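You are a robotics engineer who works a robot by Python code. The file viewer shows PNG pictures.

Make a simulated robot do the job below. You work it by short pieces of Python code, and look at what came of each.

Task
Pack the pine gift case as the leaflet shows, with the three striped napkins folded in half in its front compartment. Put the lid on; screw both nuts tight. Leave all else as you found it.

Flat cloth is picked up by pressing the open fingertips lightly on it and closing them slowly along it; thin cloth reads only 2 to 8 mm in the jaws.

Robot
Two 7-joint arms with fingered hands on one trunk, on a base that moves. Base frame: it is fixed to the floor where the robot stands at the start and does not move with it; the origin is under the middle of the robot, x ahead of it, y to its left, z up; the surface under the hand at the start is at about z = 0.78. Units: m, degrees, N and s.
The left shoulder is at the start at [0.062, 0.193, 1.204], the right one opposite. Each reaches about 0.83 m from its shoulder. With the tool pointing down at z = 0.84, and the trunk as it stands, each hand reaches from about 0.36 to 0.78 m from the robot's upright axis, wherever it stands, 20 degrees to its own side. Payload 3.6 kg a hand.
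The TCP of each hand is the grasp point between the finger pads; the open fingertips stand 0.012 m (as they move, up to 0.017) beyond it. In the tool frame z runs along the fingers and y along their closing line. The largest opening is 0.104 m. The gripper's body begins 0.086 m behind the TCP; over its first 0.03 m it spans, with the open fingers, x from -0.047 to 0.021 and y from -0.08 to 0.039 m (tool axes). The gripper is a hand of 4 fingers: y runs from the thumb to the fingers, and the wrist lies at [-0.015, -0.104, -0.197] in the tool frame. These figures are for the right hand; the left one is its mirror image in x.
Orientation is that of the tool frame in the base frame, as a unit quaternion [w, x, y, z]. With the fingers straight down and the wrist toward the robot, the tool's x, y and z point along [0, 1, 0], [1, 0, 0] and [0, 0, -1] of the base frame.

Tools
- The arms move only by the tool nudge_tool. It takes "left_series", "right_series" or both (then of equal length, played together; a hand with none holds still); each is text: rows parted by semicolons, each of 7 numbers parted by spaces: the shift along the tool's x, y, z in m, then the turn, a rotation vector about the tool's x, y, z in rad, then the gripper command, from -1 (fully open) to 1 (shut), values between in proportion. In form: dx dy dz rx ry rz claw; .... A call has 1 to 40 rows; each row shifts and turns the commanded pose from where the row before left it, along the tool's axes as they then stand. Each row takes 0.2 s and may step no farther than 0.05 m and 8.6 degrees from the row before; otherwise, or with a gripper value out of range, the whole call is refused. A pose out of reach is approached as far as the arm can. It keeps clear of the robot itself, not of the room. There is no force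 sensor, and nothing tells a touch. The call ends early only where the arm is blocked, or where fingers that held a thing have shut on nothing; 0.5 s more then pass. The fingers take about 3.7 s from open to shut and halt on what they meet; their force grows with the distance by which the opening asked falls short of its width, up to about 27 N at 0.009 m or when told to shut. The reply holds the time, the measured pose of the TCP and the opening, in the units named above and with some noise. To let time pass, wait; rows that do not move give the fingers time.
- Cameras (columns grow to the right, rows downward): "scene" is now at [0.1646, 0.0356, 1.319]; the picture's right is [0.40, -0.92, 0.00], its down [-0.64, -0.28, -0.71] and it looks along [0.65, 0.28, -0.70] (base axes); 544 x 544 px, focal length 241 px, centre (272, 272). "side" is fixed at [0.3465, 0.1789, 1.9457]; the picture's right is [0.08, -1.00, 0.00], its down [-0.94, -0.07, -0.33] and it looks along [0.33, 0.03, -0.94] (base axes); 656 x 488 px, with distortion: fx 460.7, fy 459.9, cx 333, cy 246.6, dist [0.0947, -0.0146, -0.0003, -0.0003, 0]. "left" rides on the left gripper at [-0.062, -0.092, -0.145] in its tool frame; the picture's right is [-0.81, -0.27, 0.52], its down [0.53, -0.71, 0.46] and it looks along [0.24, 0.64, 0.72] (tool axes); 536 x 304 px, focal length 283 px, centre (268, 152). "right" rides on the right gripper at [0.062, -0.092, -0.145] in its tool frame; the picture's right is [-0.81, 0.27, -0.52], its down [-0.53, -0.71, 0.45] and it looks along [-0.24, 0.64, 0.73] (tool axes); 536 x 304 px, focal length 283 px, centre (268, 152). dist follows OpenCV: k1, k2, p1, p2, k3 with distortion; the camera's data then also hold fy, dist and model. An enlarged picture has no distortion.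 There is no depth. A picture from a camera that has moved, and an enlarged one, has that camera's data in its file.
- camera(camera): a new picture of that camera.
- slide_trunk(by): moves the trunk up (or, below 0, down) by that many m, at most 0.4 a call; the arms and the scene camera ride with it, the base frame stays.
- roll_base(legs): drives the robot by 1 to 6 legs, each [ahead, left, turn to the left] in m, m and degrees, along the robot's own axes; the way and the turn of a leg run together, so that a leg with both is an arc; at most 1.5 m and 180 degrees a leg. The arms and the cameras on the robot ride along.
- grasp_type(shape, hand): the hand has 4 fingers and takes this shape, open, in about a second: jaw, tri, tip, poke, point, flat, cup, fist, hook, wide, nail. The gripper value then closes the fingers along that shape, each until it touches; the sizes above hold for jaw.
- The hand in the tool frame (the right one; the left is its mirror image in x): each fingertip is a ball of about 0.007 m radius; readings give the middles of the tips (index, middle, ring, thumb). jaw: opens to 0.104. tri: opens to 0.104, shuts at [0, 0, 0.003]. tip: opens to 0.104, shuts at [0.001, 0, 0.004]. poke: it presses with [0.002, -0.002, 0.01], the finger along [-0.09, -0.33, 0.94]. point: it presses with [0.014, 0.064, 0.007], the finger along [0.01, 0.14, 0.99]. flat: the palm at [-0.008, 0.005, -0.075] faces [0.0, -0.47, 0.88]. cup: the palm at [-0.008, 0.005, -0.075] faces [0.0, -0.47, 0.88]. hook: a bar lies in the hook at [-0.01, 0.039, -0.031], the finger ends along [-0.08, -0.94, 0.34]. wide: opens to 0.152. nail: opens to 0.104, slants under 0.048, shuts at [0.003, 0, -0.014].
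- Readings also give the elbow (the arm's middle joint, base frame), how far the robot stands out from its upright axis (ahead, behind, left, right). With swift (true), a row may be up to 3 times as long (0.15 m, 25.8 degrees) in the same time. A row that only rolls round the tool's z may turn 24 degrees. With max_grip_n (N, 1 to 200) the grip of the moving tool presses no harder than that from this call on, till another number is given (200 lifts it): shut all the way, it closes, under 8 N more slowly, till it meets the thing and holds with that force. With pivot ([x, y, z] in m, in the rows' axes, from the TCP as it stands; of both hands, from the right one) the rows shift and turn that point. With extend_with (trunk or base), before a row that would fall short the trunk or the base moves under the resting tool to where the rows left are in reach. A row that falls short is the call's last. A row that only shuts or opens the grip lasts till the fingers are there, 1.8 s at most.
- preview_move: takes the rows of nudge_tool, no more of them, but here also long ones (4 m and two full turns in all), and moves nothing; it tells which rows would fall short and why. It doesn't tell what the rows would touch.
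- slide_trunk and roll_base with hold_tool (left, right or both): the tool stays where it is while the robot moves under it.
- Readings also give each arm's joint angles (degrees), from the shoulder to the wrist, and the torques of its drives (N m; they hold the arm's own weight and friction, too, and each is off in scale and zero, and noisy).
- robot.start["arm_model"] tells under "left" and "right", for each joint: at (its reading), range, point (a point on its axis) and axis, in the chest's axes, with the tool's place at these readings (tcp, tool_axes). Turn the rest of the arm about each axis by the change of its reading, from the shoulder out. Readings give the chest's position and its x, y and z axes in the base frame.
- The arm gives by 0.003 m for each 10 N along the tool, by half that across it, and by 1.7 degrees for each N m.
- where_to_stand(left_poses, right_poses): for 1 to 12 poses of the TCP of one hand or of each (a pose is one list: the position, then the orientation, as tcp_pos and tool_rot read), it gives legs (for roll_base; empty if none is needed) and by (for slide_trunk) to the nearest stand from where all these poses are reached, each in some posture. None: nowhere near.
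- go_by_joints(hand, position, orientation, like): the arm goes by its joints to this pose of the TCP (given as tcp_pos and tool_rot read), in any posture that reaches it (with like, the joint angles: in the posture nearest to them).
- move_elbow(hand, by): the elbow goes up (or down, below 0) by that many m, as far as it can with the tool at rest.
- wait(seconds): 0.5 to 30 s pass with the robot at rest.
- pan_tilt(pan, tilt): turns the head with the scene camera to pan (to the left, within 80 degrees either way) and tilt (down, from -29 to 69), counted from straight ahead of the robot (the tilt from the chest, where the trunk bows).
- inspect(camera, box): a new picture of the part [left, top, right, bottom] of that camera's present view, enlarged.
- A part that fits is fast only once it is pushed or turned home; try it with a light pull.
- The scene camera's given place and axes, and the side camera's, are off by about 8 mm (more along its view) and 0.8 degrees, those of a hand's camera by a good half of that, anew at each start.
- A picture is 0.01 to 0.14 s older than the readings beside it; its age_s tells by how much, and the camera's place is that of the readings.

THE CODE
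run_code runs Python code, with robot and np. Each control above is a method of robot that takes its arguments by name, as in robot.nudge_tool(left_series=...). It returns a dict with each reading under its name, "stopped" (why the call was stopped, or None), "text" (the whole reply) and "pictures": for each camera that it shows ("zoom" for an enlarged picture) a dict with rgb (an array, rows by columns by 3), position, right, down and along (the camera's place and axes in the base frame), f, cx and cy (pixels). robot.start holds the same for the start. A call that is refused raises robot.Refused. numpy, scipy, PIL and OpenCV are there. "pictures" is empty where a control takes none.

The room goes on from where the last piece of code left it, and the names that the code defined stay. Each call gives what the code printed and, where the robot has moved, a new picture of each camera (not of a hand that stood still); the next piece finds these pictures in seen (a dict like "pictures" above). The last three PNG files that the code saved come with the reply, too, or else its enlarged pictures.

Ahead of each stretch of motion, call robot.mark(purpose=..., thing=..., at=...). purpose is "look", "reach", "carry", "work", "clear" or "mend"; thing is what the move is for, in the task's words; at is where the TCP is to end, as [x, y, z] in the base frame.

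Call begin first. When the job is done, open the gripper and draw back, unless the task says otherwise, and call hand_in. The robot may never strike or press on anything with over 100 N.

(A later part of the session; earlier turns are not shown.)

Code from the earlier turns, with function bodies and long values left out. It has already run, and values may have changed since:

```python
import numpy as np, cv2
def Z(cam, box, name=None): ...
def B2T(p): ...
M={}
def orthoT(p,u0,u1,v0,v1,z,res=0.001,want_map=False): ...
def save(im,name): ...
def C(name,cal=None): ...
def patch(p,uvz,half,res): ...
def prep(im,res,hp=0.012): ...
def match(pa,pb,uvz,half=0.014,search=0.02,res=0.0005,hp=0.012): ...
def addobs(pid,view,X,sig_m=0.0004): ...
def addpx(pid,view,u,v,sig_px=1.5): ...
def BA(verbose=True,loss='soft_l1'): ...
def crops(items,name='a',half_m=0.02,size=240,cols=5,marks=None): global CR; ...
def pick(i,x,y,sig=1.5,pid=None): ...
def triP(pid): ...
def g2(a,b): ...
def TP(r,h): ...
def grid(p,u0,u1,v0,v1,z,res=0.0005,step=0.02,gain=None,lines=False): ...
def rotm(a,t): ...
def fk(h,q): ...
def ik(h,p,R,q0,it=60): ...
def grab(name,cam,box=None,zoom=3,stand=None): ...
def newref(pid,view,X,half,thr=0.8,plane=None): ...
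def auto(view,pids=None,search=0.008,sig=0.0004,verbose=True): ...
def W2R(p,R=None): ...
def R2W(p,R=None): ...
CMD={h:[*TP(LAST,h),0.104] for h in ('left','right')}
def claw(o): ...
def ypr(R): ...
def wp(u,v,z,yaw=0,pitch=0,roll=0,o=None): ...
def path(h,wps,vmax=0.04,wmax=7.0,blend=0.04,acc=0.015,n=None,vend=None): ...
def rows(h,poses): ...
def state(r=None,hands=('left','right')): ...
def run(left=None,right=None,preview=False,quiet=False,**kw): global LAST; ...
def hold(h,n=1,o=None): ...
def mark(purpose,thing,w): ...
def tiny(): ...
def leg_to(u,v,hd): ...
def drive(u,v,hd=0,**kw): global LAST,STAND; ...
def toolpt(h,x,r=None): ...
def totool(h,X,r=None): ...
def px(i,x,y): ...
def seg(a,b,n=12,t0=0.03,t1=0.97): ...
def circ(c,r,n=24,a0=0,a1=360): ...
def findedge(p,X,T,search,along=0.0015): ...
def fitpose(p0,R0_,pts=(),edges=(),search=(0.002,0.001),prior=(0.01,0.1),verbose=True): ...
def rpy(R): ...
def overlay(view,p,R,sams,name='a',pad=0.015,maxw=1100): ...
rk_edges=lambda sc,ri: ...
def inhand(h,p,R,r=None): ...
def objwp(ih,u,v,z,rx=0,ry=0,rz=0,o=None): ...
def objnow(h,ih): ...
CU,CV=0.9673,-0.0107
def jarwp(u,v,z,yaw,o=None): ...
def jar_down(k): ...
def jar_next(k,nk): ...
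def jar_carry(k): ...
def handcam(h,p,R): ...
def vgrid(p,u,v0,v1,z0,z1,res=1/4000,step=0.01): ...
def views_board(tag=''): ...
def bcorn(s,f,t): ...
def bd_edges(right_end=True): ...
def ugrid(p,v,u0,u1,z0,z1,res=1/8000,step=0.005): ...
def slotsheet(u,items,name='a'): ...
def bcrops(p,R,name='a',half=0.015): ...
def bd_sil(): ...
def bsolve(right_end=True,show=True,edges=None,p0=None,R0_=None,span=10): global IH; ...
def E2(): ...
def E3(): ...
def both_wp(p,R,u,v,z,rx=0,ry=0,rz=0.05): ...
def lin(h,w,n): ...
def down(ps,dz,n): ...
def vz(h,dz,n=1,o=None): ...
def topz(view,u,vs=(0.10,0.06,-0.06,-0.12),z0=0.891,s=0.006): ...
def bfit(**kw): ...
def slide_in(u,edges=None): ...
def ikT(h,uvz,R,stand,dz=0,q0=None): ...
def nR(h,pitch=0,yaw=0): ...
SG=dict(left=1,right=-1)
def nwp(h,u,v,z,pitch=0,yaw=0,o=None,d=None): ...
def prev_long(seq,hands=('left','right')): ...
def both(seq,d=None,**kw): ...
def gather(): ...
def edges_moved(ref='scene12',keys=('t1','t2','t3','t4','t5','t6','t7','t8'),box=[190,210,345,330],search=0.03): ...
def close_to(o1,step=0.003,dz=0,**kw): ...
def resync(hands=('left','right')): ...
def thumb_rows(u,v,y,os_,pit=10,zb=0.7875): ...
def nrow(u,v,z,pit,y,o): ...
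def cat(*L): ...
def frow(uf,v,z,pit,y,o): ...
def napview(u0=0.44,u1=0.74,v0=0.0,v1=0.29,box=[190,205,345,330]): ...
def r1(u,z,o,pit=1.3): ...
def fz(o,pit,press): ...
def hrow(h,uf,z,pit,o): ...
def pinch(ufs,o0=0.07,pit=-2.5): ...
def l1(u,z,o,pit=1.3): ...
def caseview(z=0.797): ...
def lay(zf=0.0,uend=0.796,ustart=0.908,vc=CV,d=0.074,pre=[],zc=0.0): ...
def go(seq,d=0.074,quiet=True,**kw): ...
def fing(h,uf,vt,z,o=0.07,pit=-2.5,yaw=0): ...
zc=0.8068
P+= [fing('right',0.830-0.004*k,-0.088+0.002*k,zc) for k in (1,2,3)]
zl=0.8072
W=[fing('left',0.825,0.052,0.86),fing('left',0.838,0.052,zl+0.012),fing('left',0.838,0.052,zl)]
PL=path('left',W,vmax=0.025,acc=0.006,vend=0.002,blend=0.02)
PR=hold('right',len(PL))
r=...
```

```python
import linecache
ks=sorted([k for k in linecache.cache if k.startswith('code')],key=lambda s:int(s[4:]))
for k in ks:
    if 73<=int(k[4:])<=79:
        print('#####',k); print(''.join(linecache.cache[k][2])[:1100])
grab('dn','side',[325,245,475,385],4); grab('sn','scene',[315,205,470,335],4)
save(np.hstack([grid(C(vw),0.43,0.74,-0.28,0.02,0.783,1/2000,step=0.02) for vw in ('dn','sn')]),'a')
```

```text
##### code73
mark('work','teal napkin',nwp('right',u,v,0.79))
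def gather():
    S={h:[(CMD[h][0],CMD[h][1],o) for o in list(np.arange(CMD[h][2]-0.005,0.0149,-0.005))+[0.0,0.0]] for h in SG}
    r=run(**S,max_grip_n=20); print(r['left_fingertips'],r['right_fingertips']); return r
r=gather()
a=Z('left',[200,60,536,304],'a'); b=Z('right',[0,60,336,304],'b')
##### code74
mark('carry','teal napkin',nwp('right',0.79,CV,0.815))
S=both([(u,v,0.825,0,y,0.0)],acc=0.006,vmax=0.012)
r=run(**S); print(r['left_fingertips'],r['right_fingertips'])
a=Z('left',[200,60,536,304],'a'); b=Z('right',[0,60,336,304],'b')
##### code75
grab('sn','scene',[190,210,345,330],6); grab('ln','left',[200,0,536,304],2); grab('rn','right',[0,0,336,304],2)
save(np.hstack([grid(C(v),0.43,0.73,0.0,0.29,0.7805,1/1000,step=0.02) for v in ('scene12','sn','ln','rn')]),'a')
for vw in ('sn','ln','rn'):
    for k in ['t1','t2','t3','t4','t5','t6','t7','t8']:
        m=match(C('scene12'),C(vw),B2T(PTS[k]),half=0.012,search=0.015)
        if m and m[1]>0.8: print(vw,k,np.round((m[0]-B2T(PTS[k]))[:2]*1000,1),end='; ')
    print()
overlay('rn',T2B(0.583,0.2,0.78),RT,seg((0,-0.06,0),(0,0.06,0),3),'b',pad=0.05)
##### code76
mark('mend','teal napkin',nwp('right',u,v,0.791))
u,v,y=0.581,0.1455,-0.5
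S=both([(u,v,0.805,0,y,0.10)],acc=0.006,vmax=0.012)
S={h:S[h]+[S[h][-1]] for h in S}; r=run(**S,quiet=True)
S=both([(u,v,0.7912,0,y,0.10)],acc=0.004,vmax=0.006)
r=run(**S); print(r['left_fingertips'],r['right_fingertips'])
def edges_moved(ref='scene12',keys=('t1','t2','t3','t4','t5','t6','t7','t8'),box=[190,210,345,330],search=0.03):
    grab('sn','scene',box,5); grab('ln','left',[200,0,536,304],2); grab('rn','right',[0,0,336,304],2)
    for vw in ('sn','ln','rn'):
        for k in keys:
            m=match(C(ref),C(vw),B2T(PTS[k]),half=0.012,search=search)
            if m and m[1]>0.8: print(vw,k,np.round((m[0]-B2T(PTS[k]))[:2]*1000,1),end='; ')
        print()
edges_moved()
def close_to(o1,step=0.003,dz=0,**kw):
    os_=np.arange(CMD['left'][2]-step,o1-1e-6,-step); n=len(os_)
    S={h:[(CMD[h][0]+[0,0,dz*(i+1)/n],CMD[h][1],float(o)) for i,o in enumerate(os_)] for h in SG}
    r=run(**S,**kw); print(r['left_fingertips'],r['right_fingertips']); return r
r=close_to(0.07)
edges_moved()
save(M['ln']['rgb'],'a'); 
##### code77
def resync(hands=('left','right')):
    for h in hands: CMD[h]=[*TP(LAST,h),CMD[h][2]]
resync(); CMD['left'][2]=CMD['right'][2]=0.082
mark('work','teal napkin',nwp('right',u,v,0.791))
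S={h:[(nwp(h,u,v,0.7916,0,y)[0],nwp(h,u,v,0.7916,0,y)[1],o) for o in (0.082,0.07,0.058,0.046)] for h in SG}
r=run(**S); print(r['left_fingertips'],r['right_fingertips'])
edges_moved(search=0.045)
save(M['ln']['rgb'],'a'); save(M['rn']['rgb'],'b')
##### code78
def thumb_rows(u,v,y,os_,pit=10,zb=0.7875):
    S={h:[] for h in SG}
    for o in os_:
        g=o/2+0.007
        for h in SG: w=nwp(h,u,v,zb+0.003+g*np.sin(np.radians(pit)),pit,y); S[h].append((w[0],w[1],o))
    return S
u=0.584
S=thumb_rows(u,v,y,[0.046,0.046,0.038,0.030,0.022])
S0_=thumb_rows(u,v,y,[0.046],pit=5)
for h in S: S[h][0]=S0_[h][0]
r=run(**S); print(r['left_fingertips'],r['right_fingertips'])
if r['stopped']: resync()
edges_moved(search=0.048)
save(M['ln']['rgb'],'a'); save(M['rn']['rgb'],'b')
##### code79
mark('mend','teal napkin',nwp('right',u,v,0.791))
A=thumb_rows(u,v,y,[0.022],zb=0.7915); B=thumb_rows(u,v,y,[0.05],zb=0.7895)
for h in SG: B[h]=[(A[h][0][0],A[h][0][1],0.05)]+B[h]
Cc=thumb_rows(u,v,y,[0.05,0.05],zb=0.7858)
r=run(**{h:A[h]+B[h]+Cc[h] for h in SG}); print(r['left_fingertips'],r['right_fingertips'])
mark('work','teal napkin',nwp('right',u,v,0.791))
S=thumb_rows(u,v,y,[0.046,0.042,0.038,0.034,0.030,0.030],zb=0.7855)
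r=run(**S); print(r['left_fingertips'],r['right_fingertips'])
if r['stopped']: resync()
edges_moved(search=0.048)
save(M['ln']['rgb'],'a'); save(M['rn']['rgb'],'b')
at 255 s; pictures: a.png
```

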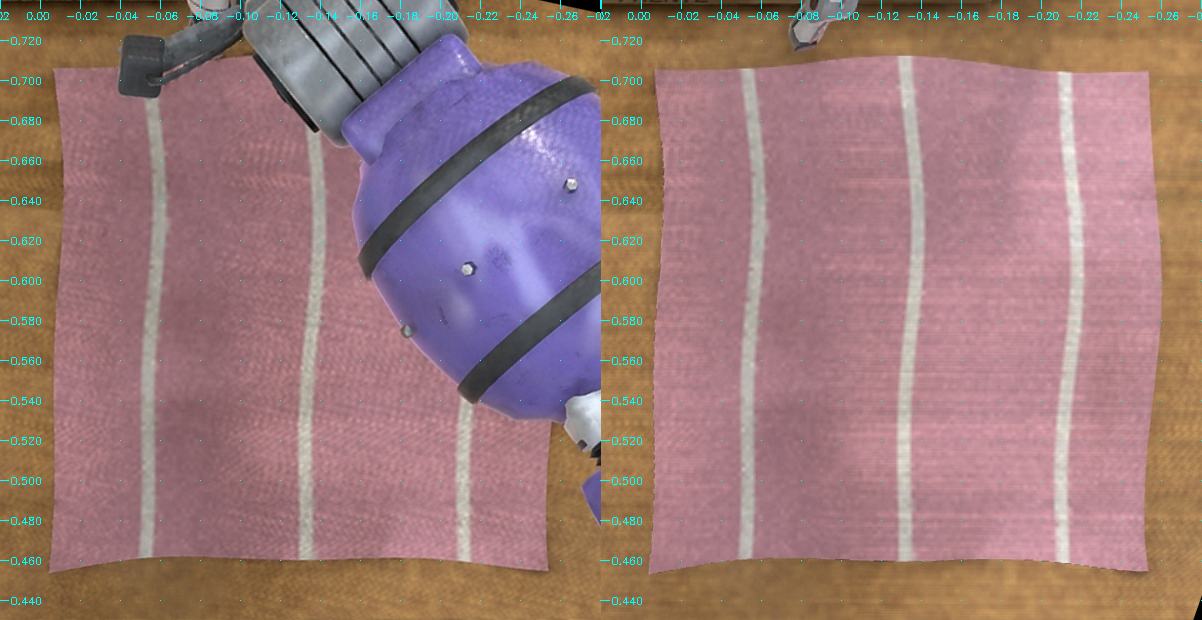

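```python
def gp(h,ut,vt,o,zf,zt,oc=None):
    """thumb tip at u=ut; zf, zt: TCP-equivalent heights of finger and thumb tips"""
    dist=o+0.0155; sp=min((zf-zt+0.003)/dist,np.sin(np.radians(3.5)))
    w=nwp(h,ut+o/2+0.008,vt,(zf+zt+0.003)/2-0.0015 if False else zf-dist/2*sp,np.degrees(np.arcsin(sp)),0,o,0.0)
    return (w[0],w[1],o if oc is None else oc)
UT=dict(left=0.547,right=0.545); VT=dict(left=-0.058,right=-0.208)
g0={h:gp(h,UT[h],VT[h],0.104,0.7912,0.7925) for h in SG}
up=lambda w,dz:(w[0]+[0,0,dz],w[1],w[2])
W=dict(left=[nwp('left',0.81,0.066,0.838,-2,0,0.07,0),nwp('left',0.67,0.06,0.842,0,0,0.104,0),nwp('left',0.618,-0.04,0.83,0,0,0.104,0),up(g0['left'],0.012),g0['left']],
       right=[nwp('right',0.748,-0.073,0.838,-2,0,0.07,0),nwp('right',0.645,-0.088,0.842,0,0,0.104,0),nwp('right',0.612,-0.19,0.83,0,0,0.104,0),up(g0['right'],0.012),g0['right']])
def sync(W,**kw):
    n=max(len(path(h,W[h],**kw)) for h in W); return {h:path(h,W[h],n=n,**kw) for h in W}
S=sync(W,vmax=0.03,acc=0.007,vend=0.002,blend=0.025)
for a,b in zip(S['left'],S['right']): print(B2T(a[0]),B2T(b[0]),a[2])
r=run(**S,preview=True)
```

```text
[0.8154 0.0666 0.8145] [ 0.7527 -0.0694  0.8131] 0.07
[0.8116 0.0661 0.8278] [ 0.7501 -0.0712  0.8251] 0.07
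[0.7983 0.0653 0.838 ] [ 0.7409 -0.0739  0.8365] 0.104
[0.771  0.0642 0.8391] [ 0.7184 -0.0774  0.8391] 0.104
[0.7415 0.0629 0.8399] [ 0.6919 -0.0813  0.8402] 0.104
[0.7126 0.0617 0.8408] [ 0.6671 -0.0849  0.8411] 0.104
[0.686  0.0598 0.8414] [ 0.6484 -0.0936  0.841 ] 0.104
[0.6668 0.0496 0.8407] [ 0.6378 -0.1095  0.8395] 0.104
[0.6548 0.0313 0.8386] [ 0.6316 -0.1285  0.8373] 0.104
[0.645  0.0125 0.8363] [ 0.6259 -0.1459  0.8352] 0.104
[ 0.6361 -0.0046  0.8343] [ 0.6208 -0.1617  0.8333] 0.104
[ 0.6281 -0.0199  0.8324] [ 0.6162 -0.176   0.8316] 0.104
[ 0.6212 -0.0331  0.8298] [ 0.6124 -0.1873  0.8277] 0.104
[ 0.6159 -0.0427  0.8239] [ 0.6095 -0.1954  0.8212] 0.104
[ 0.612  -0.0493  0.8159] [ 0.6074 -0.201   0.8134] 0.104
[ 0.6089 -0.0543  0.8082] [ 0.6056 -0.2055  0.8064] 0.104
[ 0.607  -0.0575  0.8017] [ 0.6048 -0.2078  0.8005] 0.104
[ 0.6066 -0.0582  0.7962] [ 0.6046 -0.2082  0.7955] 0.104
[ 0.6066 -0.0582  0.7923] [ 0.6046 -0.2082  0.7921] 0.104
[ 0.6066 -0.0582  0.7903] [ 0.6046 -0.2082  0.7903] 0.104
20 rows; every row is in reach
left fingertips at the last pose, as now bent (base frame): [[0.639, 0.119, 0.786], [0.637, 0.136, 0.784], [0.633, 0.153, 0.786], [0.554, 0.108, 0.785]]
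right fingertips at the last pose, as now bent (base frame): [[0.675, -0.008, 0.787], [0.681, -0.023, 0.785], [0.687, -0.039, 0.787], [0.598, -0.044, 0.786]]
at 255 s; pictures: scene, side
```

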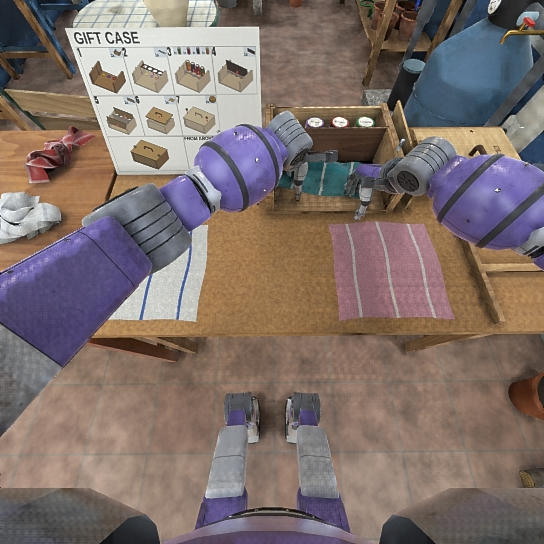

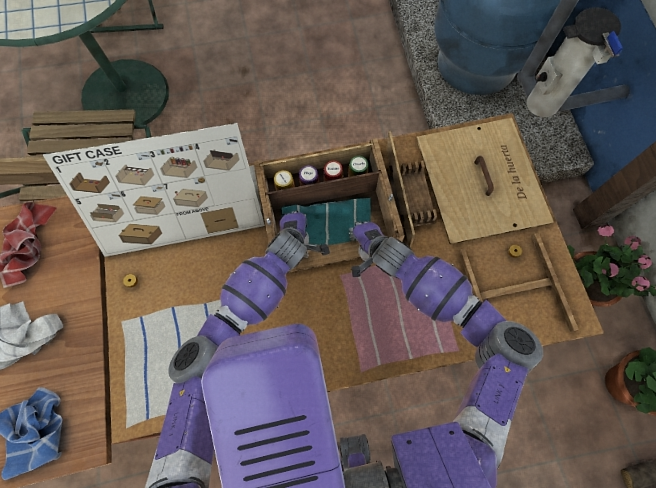

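```python
mark('reach','pink napkin',S['right'][-1])
r=run(**S); print(r['left_fingertips'],r['right_fingertips'])
def pinkview(): napview(0.44,0.74,-0.28,0.01,[315,205,470,335])
grab('dn','side',[250,170,415,285],4); save(grid(C('dn'),0.73,0.94,-0.17,0.15,0.797,1/2500),'c')
pinkview()
```

```text
NOTE ["left joints allow a turn about the tool's z of: [70.0, -40.0]", "right joints allow a turn about the tool's z of: [150.0, 0.0]"]
left uvz [ 0.6062 -0.0573  0.7912] ypr [-4.9  1.2 -5.8] open 0.0985 err_uvz_mm [-0.8  0.7  0.9] rot 0.44 q [ 71.  -6. -86.  84.   8. -82.  86.] elb [0.47 0.27 0.99]
right uvz [ 0.6043 -0.2088  0.7919] ypr [4.8 1.2 5.8] open 0.098 err_uvz_mm [-0.7 -0.8  1.6] rot 0.45 q [ 50.  82. -63. 110.  37. -24.  53.] elb [ 0.28 -0.36  1.15]
t 259.9 stopped None base [0.1319, 0.1833, 16.0] chest [0.1753, 0.2005, 1.2129]
[[-0.0074, 0.0586, 0.0035], [0.011, 0.0593, 0.0045], [0.0284, 0.0601, -0.0001], [0.0003, -0.0586, 0.0029]] [[0.0059, 0.0585, 0.0029], [-0.0112, 0.0585, 0.0042], [-0.0279, 0.0607, 0.0006], [0.0001, -0.0591, 0.0018]]
at 260 s; pictures: scene, right, left, side, c.png, a.png, b.png
```

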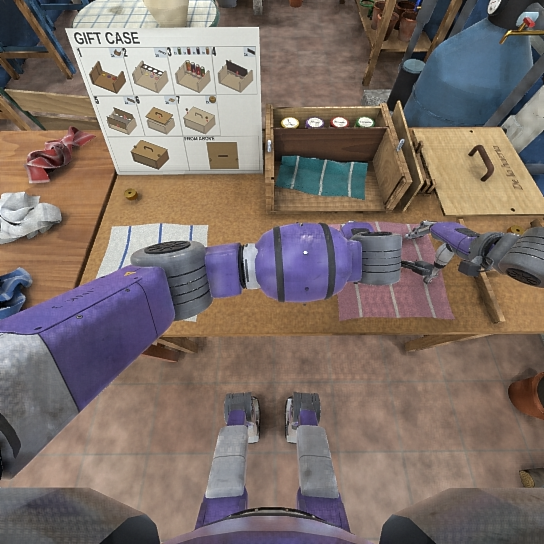

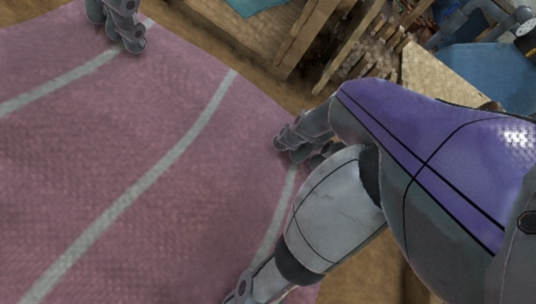

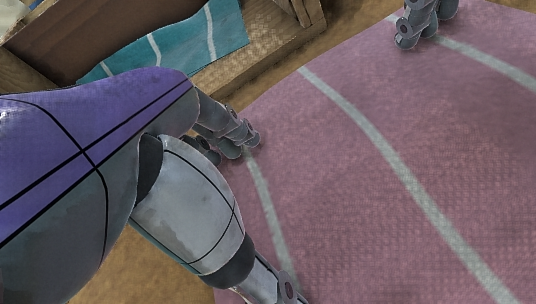

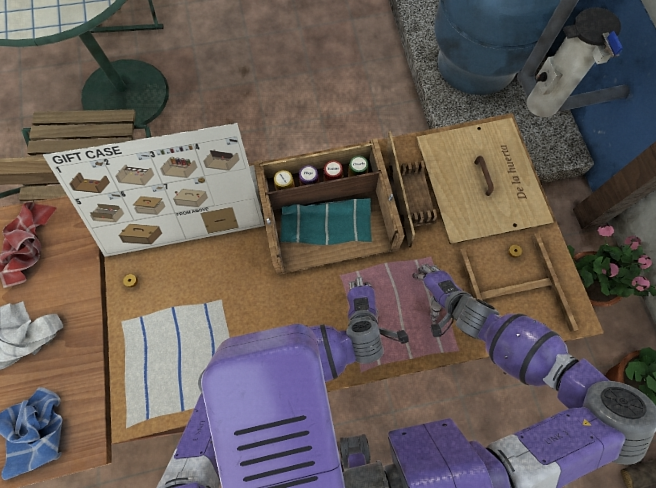

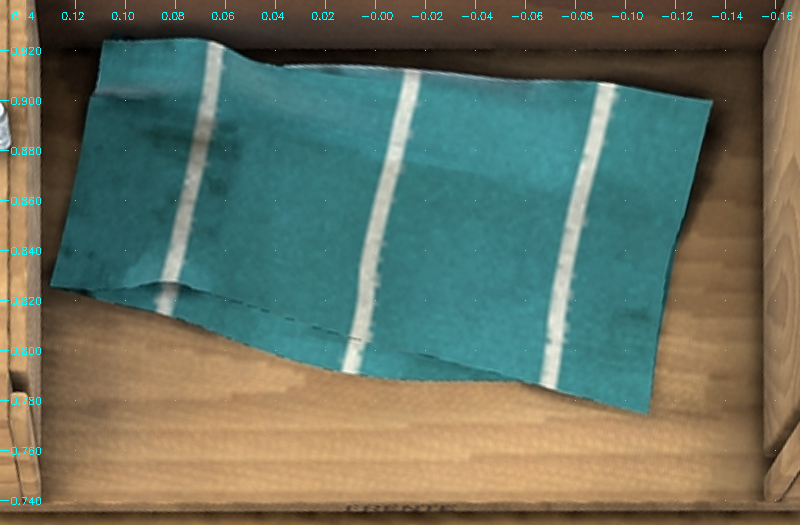

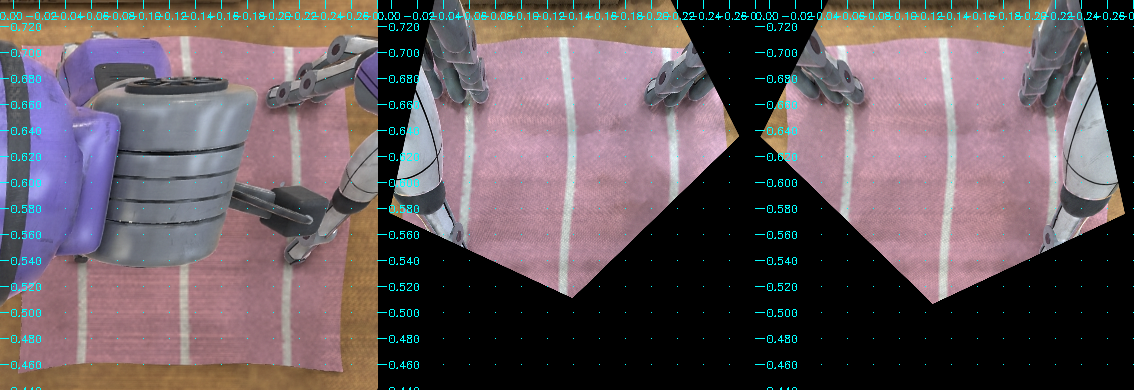

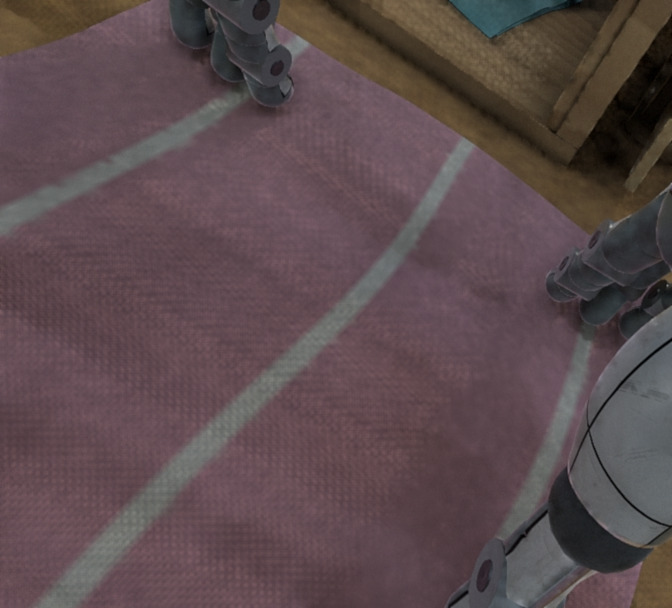

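```python
mark('work','pink napkin',gp('right',UT['right'],VT['right'],0.004,0.792,0.792))
def gather(os_,zf,zt,**kw):
    zf=np.broadcast_to(zf,len(os_)); zt=np.broadcast_to(zt,len(os_))
    S={h:[gp(h,UT[h],VT[h],float(o),a,b) for o,a,b in zip(os_,zf,zt)] for h in SG}
    r=run(**S,**kw); print(r['left_fingertips'],r['right_fingertips'])
    if r['stopped']:
        resync()
        for h in SG: CMD[h][2]=r[h+'_opening']
    return r
r=gather(np.arange(0.097,0.046,-0.005),0.7914,0.7928,max_grip_n=20)
pinkview(); save(M['ln']['rgb'],'c')
```

```text
NOTE ["left joints allow a turn about the tool's z of: [80.0, -50.0]", "right joints allow a turn about the tool's z of: [140.0, 0.0]"]
left uvz [ 0.5807 -0.0573  0.7926] ypr [-5.   1.5 -6.2] open 0.0437 err_uvz_mm [2.2 0.7 2. ] rot 0.19 q [ 69.  -5. -87.  89.   6. -86.  88.] elb [0.46 0.28 0.98]
right uvz [ 0.5777 -0.2085  0.7922] ypr [5.  1.7 5.9] open 0.0435 err_uvz_mm [ 1.2 -0.5  1.6] rot 0.27 q [ 44.  86. -62. 114.  25. -22.  65.] elb [ 0.27 -0.36  1.16]
t 262.6 stopped None base [0.1319, 0.1833, 16.0] chest [0.1762, 0.2008, 1.2128]
[[-0.0061, 0.031, 0.0045], [0.0106, 0.0261, 0.004], [0.0276, 0.0302, -0.0002], [0.0, -0.0288, 0.0042]] [[0.0058, 0.0256, 0.0032], [-0.0105, 0.0363, 0.004], [-0.0271, 0.0288, 0.0014], [0.0007, -0.0191, 0.0025]]
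at 264 s; pictures: scene, right, left, side, a.png, b.png, c.png
```

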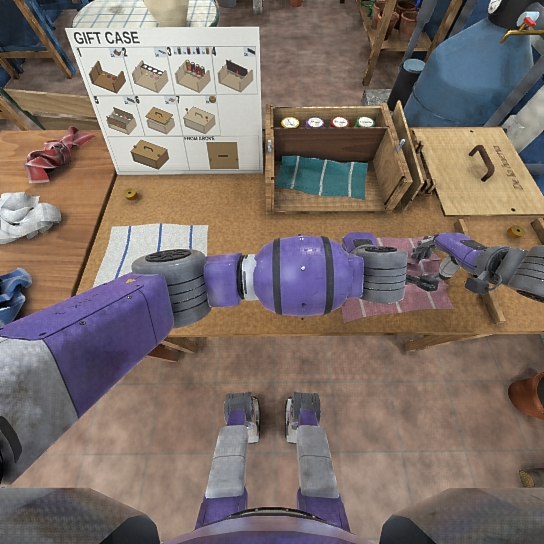

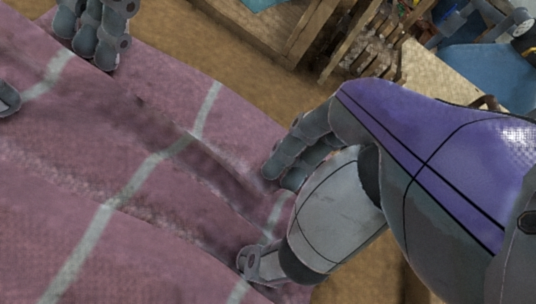

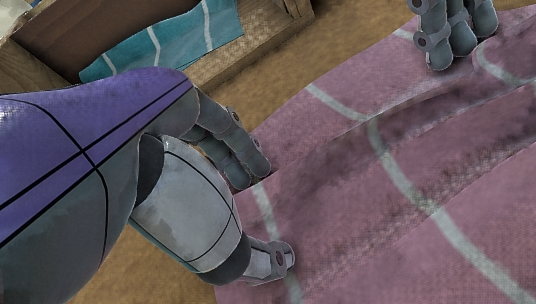

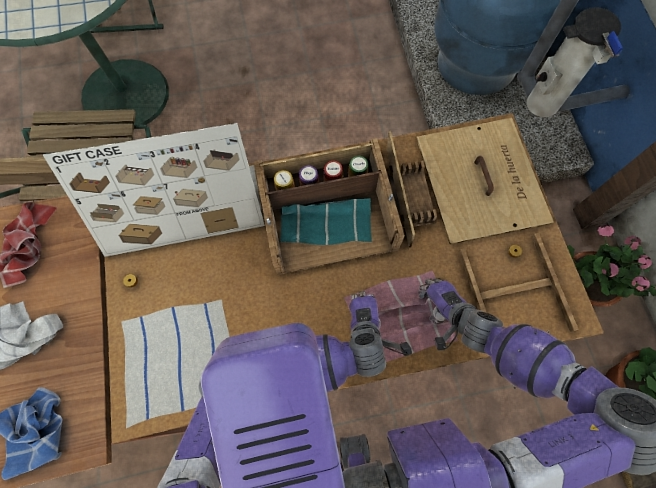

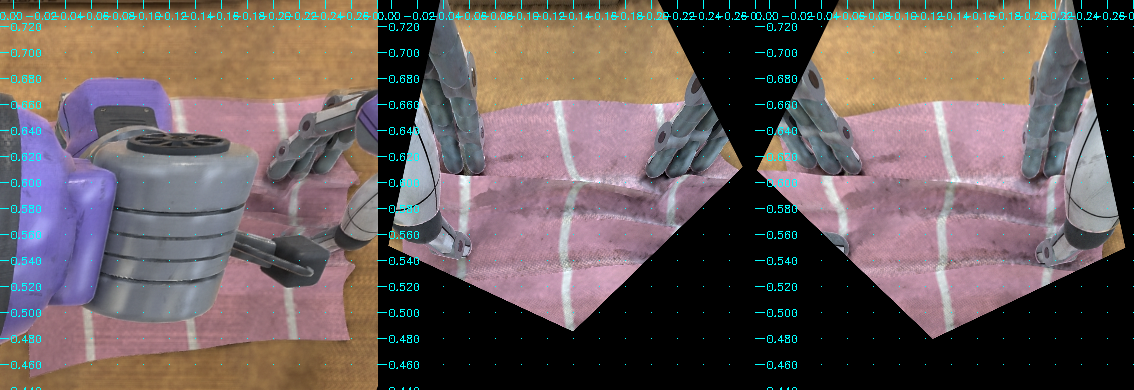

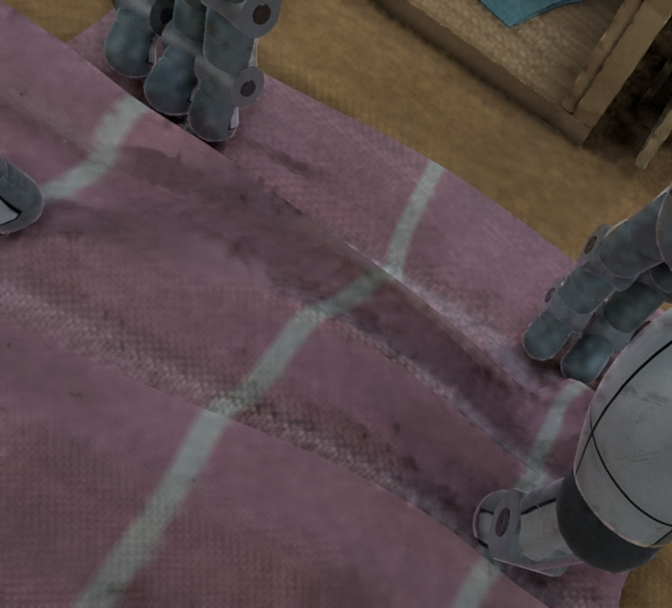

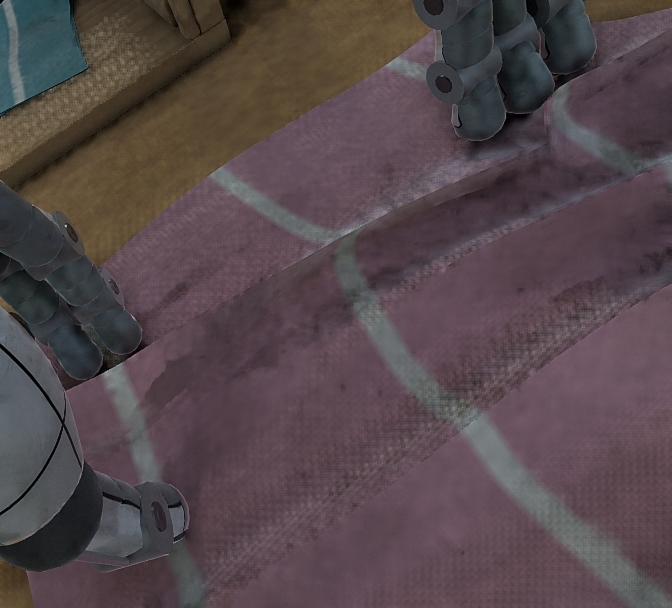

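```python
a=Z('scene',[400,232,470,315],'a')
grab('ln','left',None,2); grab('rn','right',None,2)
save(np.clip(np.vstack([M['ln']['rgb'],M['rn']['rgb']])*1.5,0,255).astype(np.uint8),'b')
save(np.vstack([ugrid(C(vw),-0.133,0.50,0.68,0.77,0.82,1/5000,0.01) for vw in ('ln','rn')]+[ugrid(C('ln'),-0.212,0.50,0.68,0.77,0.82,1/5000,0.01),ugrid(C('rn'),-0.054,0.50,0.68,0.77,0.82,1/5000,0.01)]),'c')
```

```text
at 264 s; pictures: a.png, b.png, c.png
```

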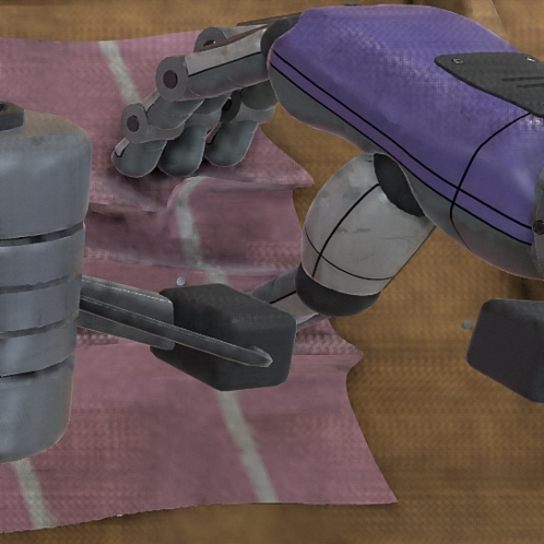

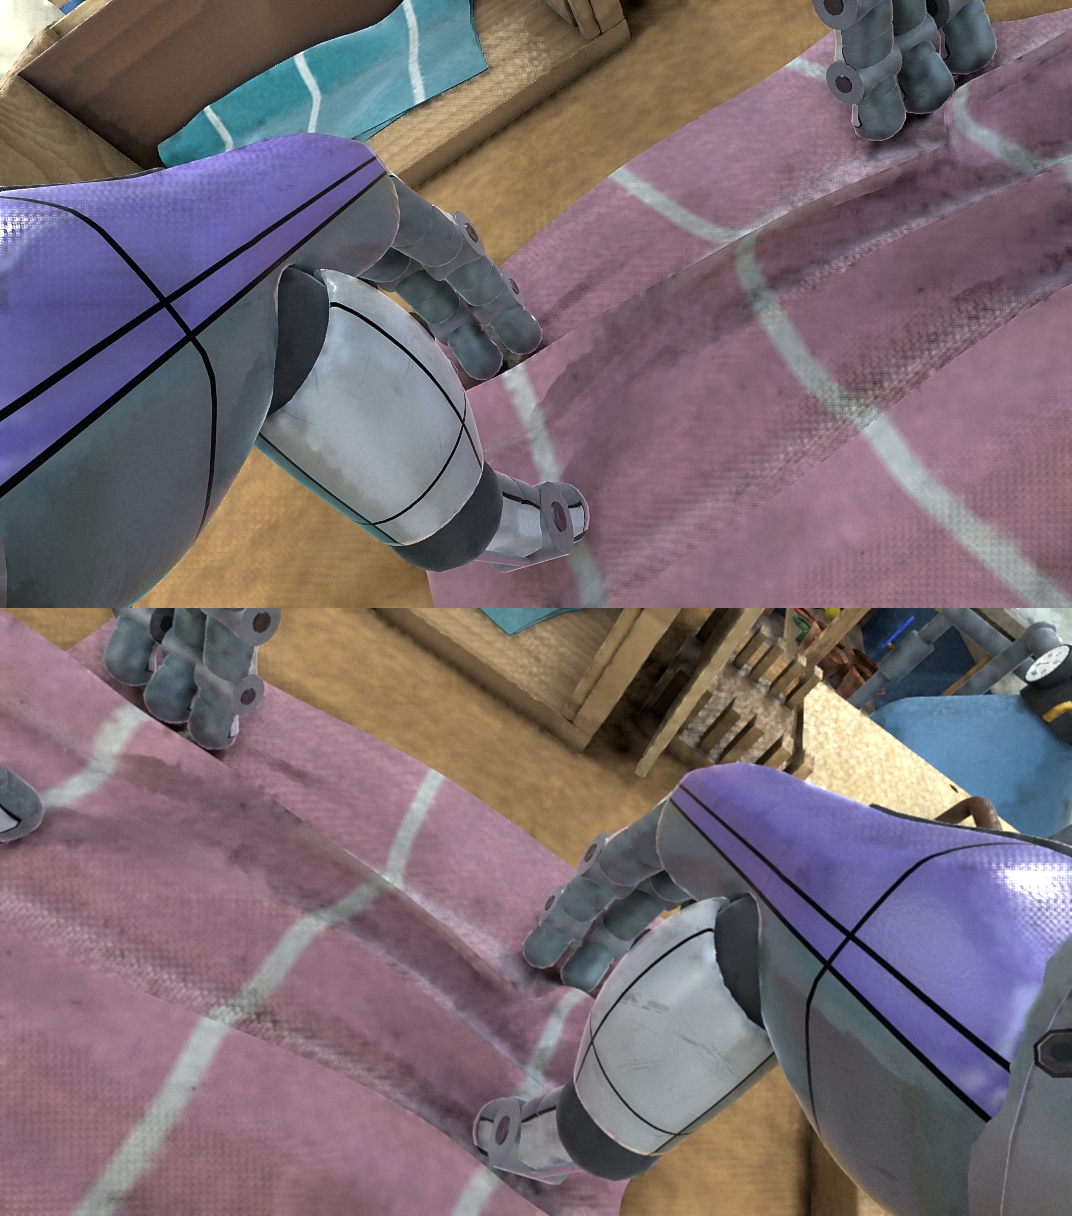

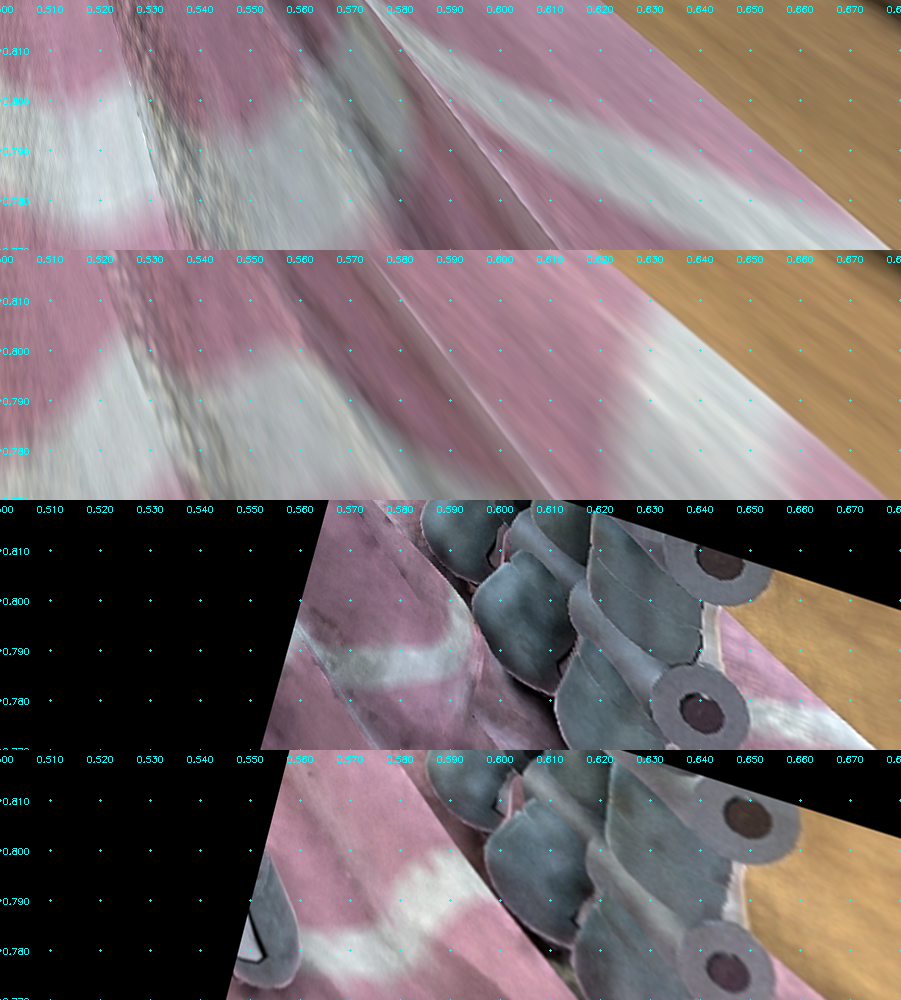

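```python
os_=[0.041,0.036,0.031,0.026,0.021,0.016,0.011,0.006,0.004,0.004]
ut=dict(left=np.linspace(0.549,0.553,len(os_)),right=np.linspace(0.547,0.557,len(os_)))
S={h:[gp(h,ut[h][i],VT[h],o,0.7923,0.7921,oc=(o if o>0.013 else 0.0)) for i,o in enumerate(os_)] for h in SG}
r=run(**S,max_grip_n=10); print(r['left_fingertips'],r['right_fingertips'])
if r['stopped']: resync()
pinkview(); save(M['ln']['rgb'],'c')
```

```text
NOTE ["left joints allow a turn about the tool's z of: [80.0, -40.0]", "right joints allow a turn about the tool's z of: [140.0, -10.0]"]
left uvz [ 0.5631 -0.0573  0.7915] ypr [-5.   3.5 -5.9] open 0.0112 err_uvz_mm [ 0.1  0.7 -0.2] rot 0.11 q [ 68.  -5. -90.  91.   3. -88.  91.] elb [0.45 0.28 0.98]
right uvz [ 0.5657 -0.209   0.7924] ypr [5.  3.5 6. ] open 0.0125 err_uvz_mm [-1.3 -1.   0.7] rot 0.06 q [ 40.  88. -61. 116.  12. -20.  78.] elb [ 0.26 -0.36  1.17]
t 266.1 stopped None base [0.132, 0.1833, 16.0] chest [0.1761, 0.2006, 1.213]
[[-0.0057, 0.0062, 0.0027], [0.0107, 0.0112, 0.0022], [0.0271, 0.0057, -0.0005], [-0.0014, -0.0089, 0.0019]] [[0.005, 0.0096, 0.0031], [-0.0111, 0.0092, 0.0035], [-0.0278, 0.0081, -0.0002], [0.0012, -0.0068, -0.0004]]
at 267 s; pictures: scene, right, left, side, a.png, b.png, c.png
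```

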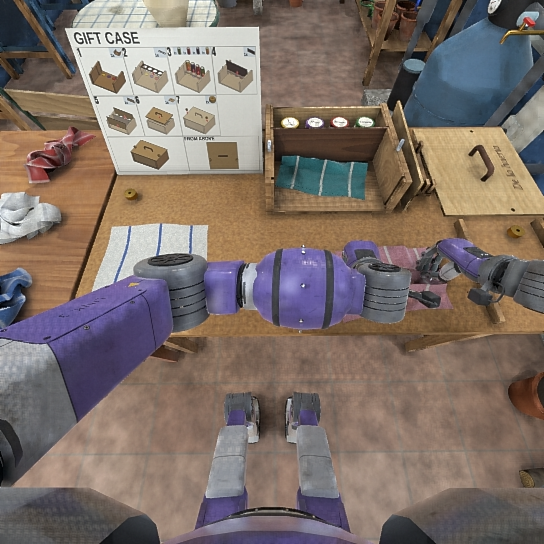

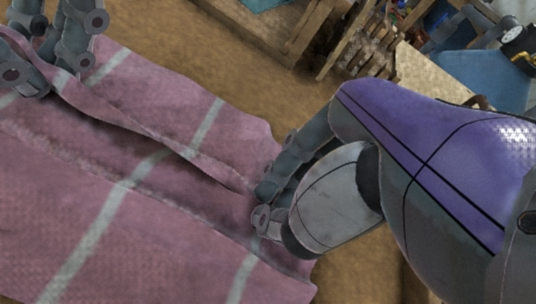

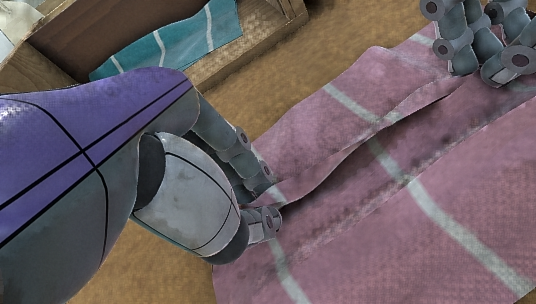

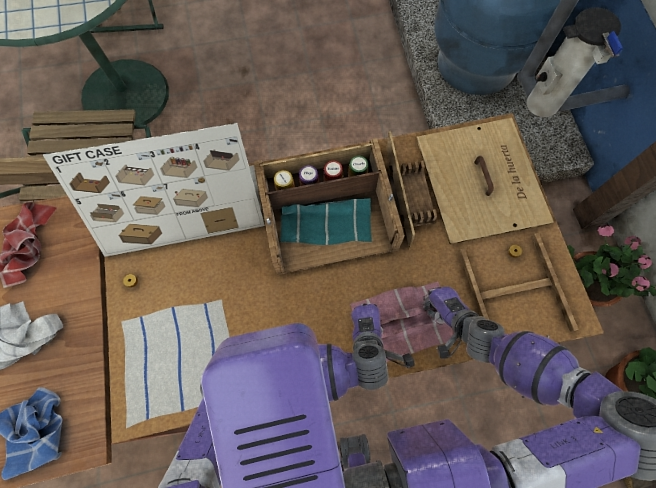

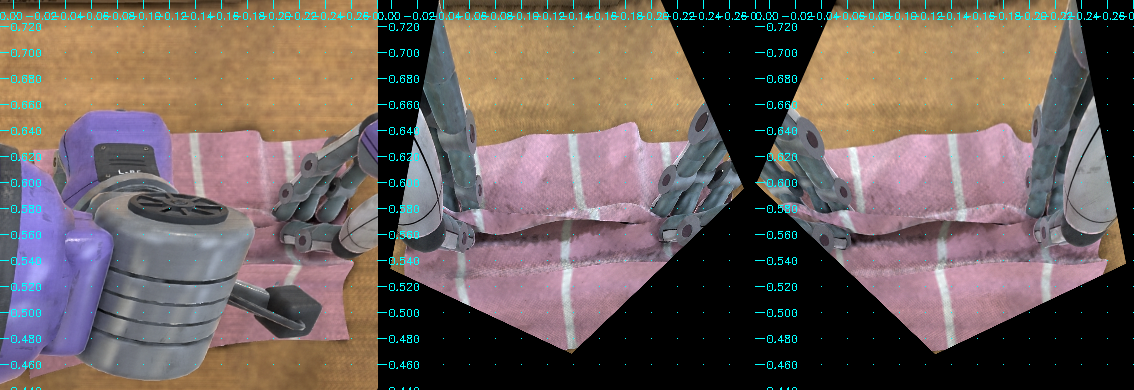

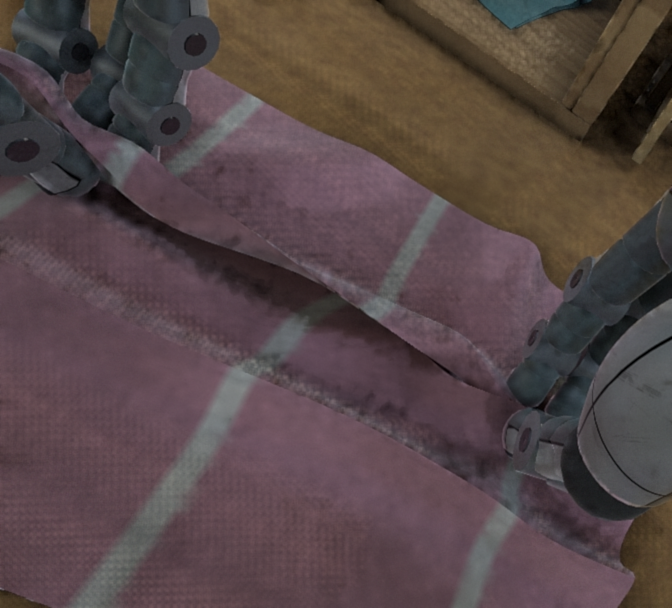

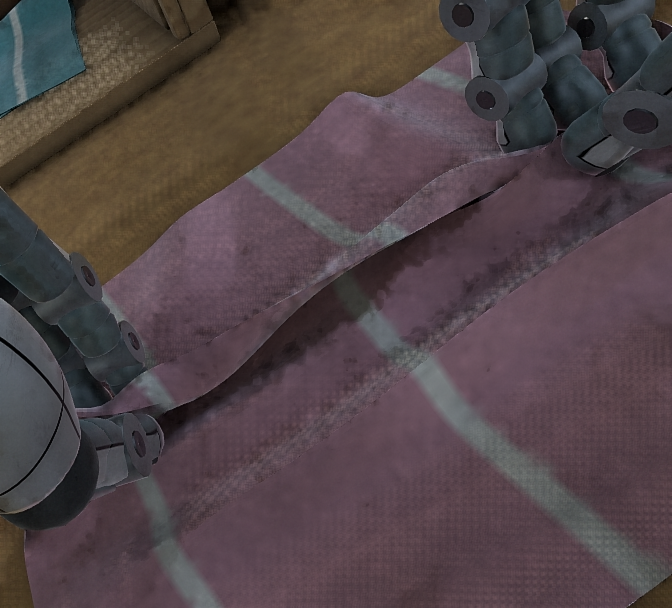

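```python
a=Z('left',[410,0,536,110]); save(np.clip(a['rgb']*1.8,0,255).astype(np.uint8),'a')
a=Z('scene',[405,240,460,300],'b')
a=Z('right',[210,140,330,280]); save(np.clip(a['rgb']*1.6,0,255).astype(np.uint8),'c')
```

```text
at 267 s; pictures: a.png, b.png, c.png
```

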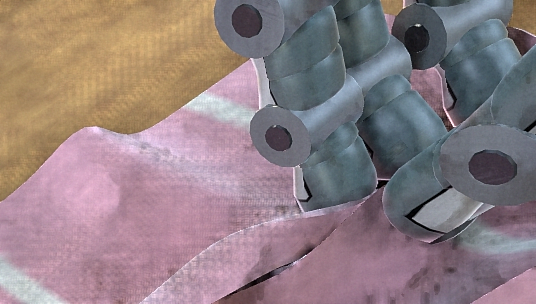

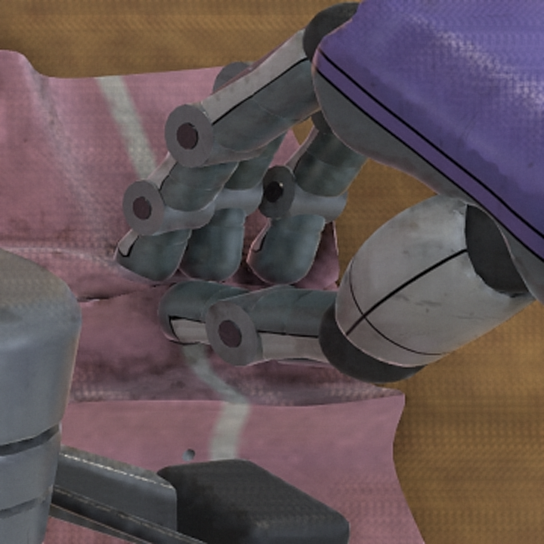

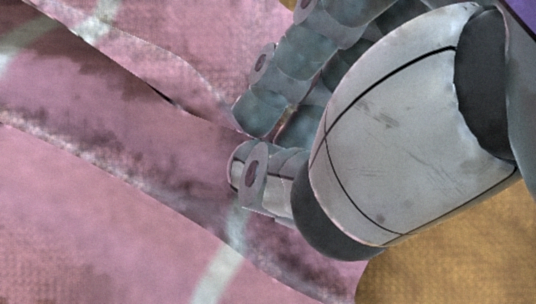

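```python
mark('carry','pink napkin',nwp('right',0.87,CV,0.818))
r=run(**{h:vz(h,0.03,5) for h in SG}); print(r['left_fingertips'],r['right_fingertips'])
if r['stopped']: resync()
pinkview(); save(M['ln']['rgb'],'c')
```

```text
NOTE ["left joints allow a turn about the tool's z of: [80.0, -40.0]", "right joints allow a turn about the tool's z of: [140.0, 0.0]"]
left uvz [ 0.5629 -0.0569  0.8202] ypr [-5.   3.3 -5.9] open 0.001 err_uvz_mm [-0.1  1.1 -1.5] rot 0.22 q [ 69.  -5. -88.  95.   4. -93.  89.] elb [0.46 0.28 0.98]
right uvz [ 0.5659 -0.2088  0.8211] ypr [5.1 3.4 6. ] open 0.0043 err_uvz_mm [-1.1 -0.8 -0.6] rot 0.14 q [ 41.  92. -60. 120.  19. -21.  74.] elb [ 0.26 -0.36  1.19]
t 268.1 stopped None base [0.1319, 0.1834, 16.0] chest [0.1762, 0.2004, 1.2129]
[[-0.0056, 0.0041, 0.0038], [0.0118, 0.0052, 0.003], [0.0269, 0.0003, 0.0006], [-0.0008, -0.0085, 0.0019]] [[0.0072, 0.0076, 0.0036], [-0.0117, 0.0055, 0.0031], [-0.0284, 0.0021, -0.0001], [0.001, -0.0055, -0.0002]]
at 268 s; pictures: scene, right, left, side, a.png, b.png, c.png
```

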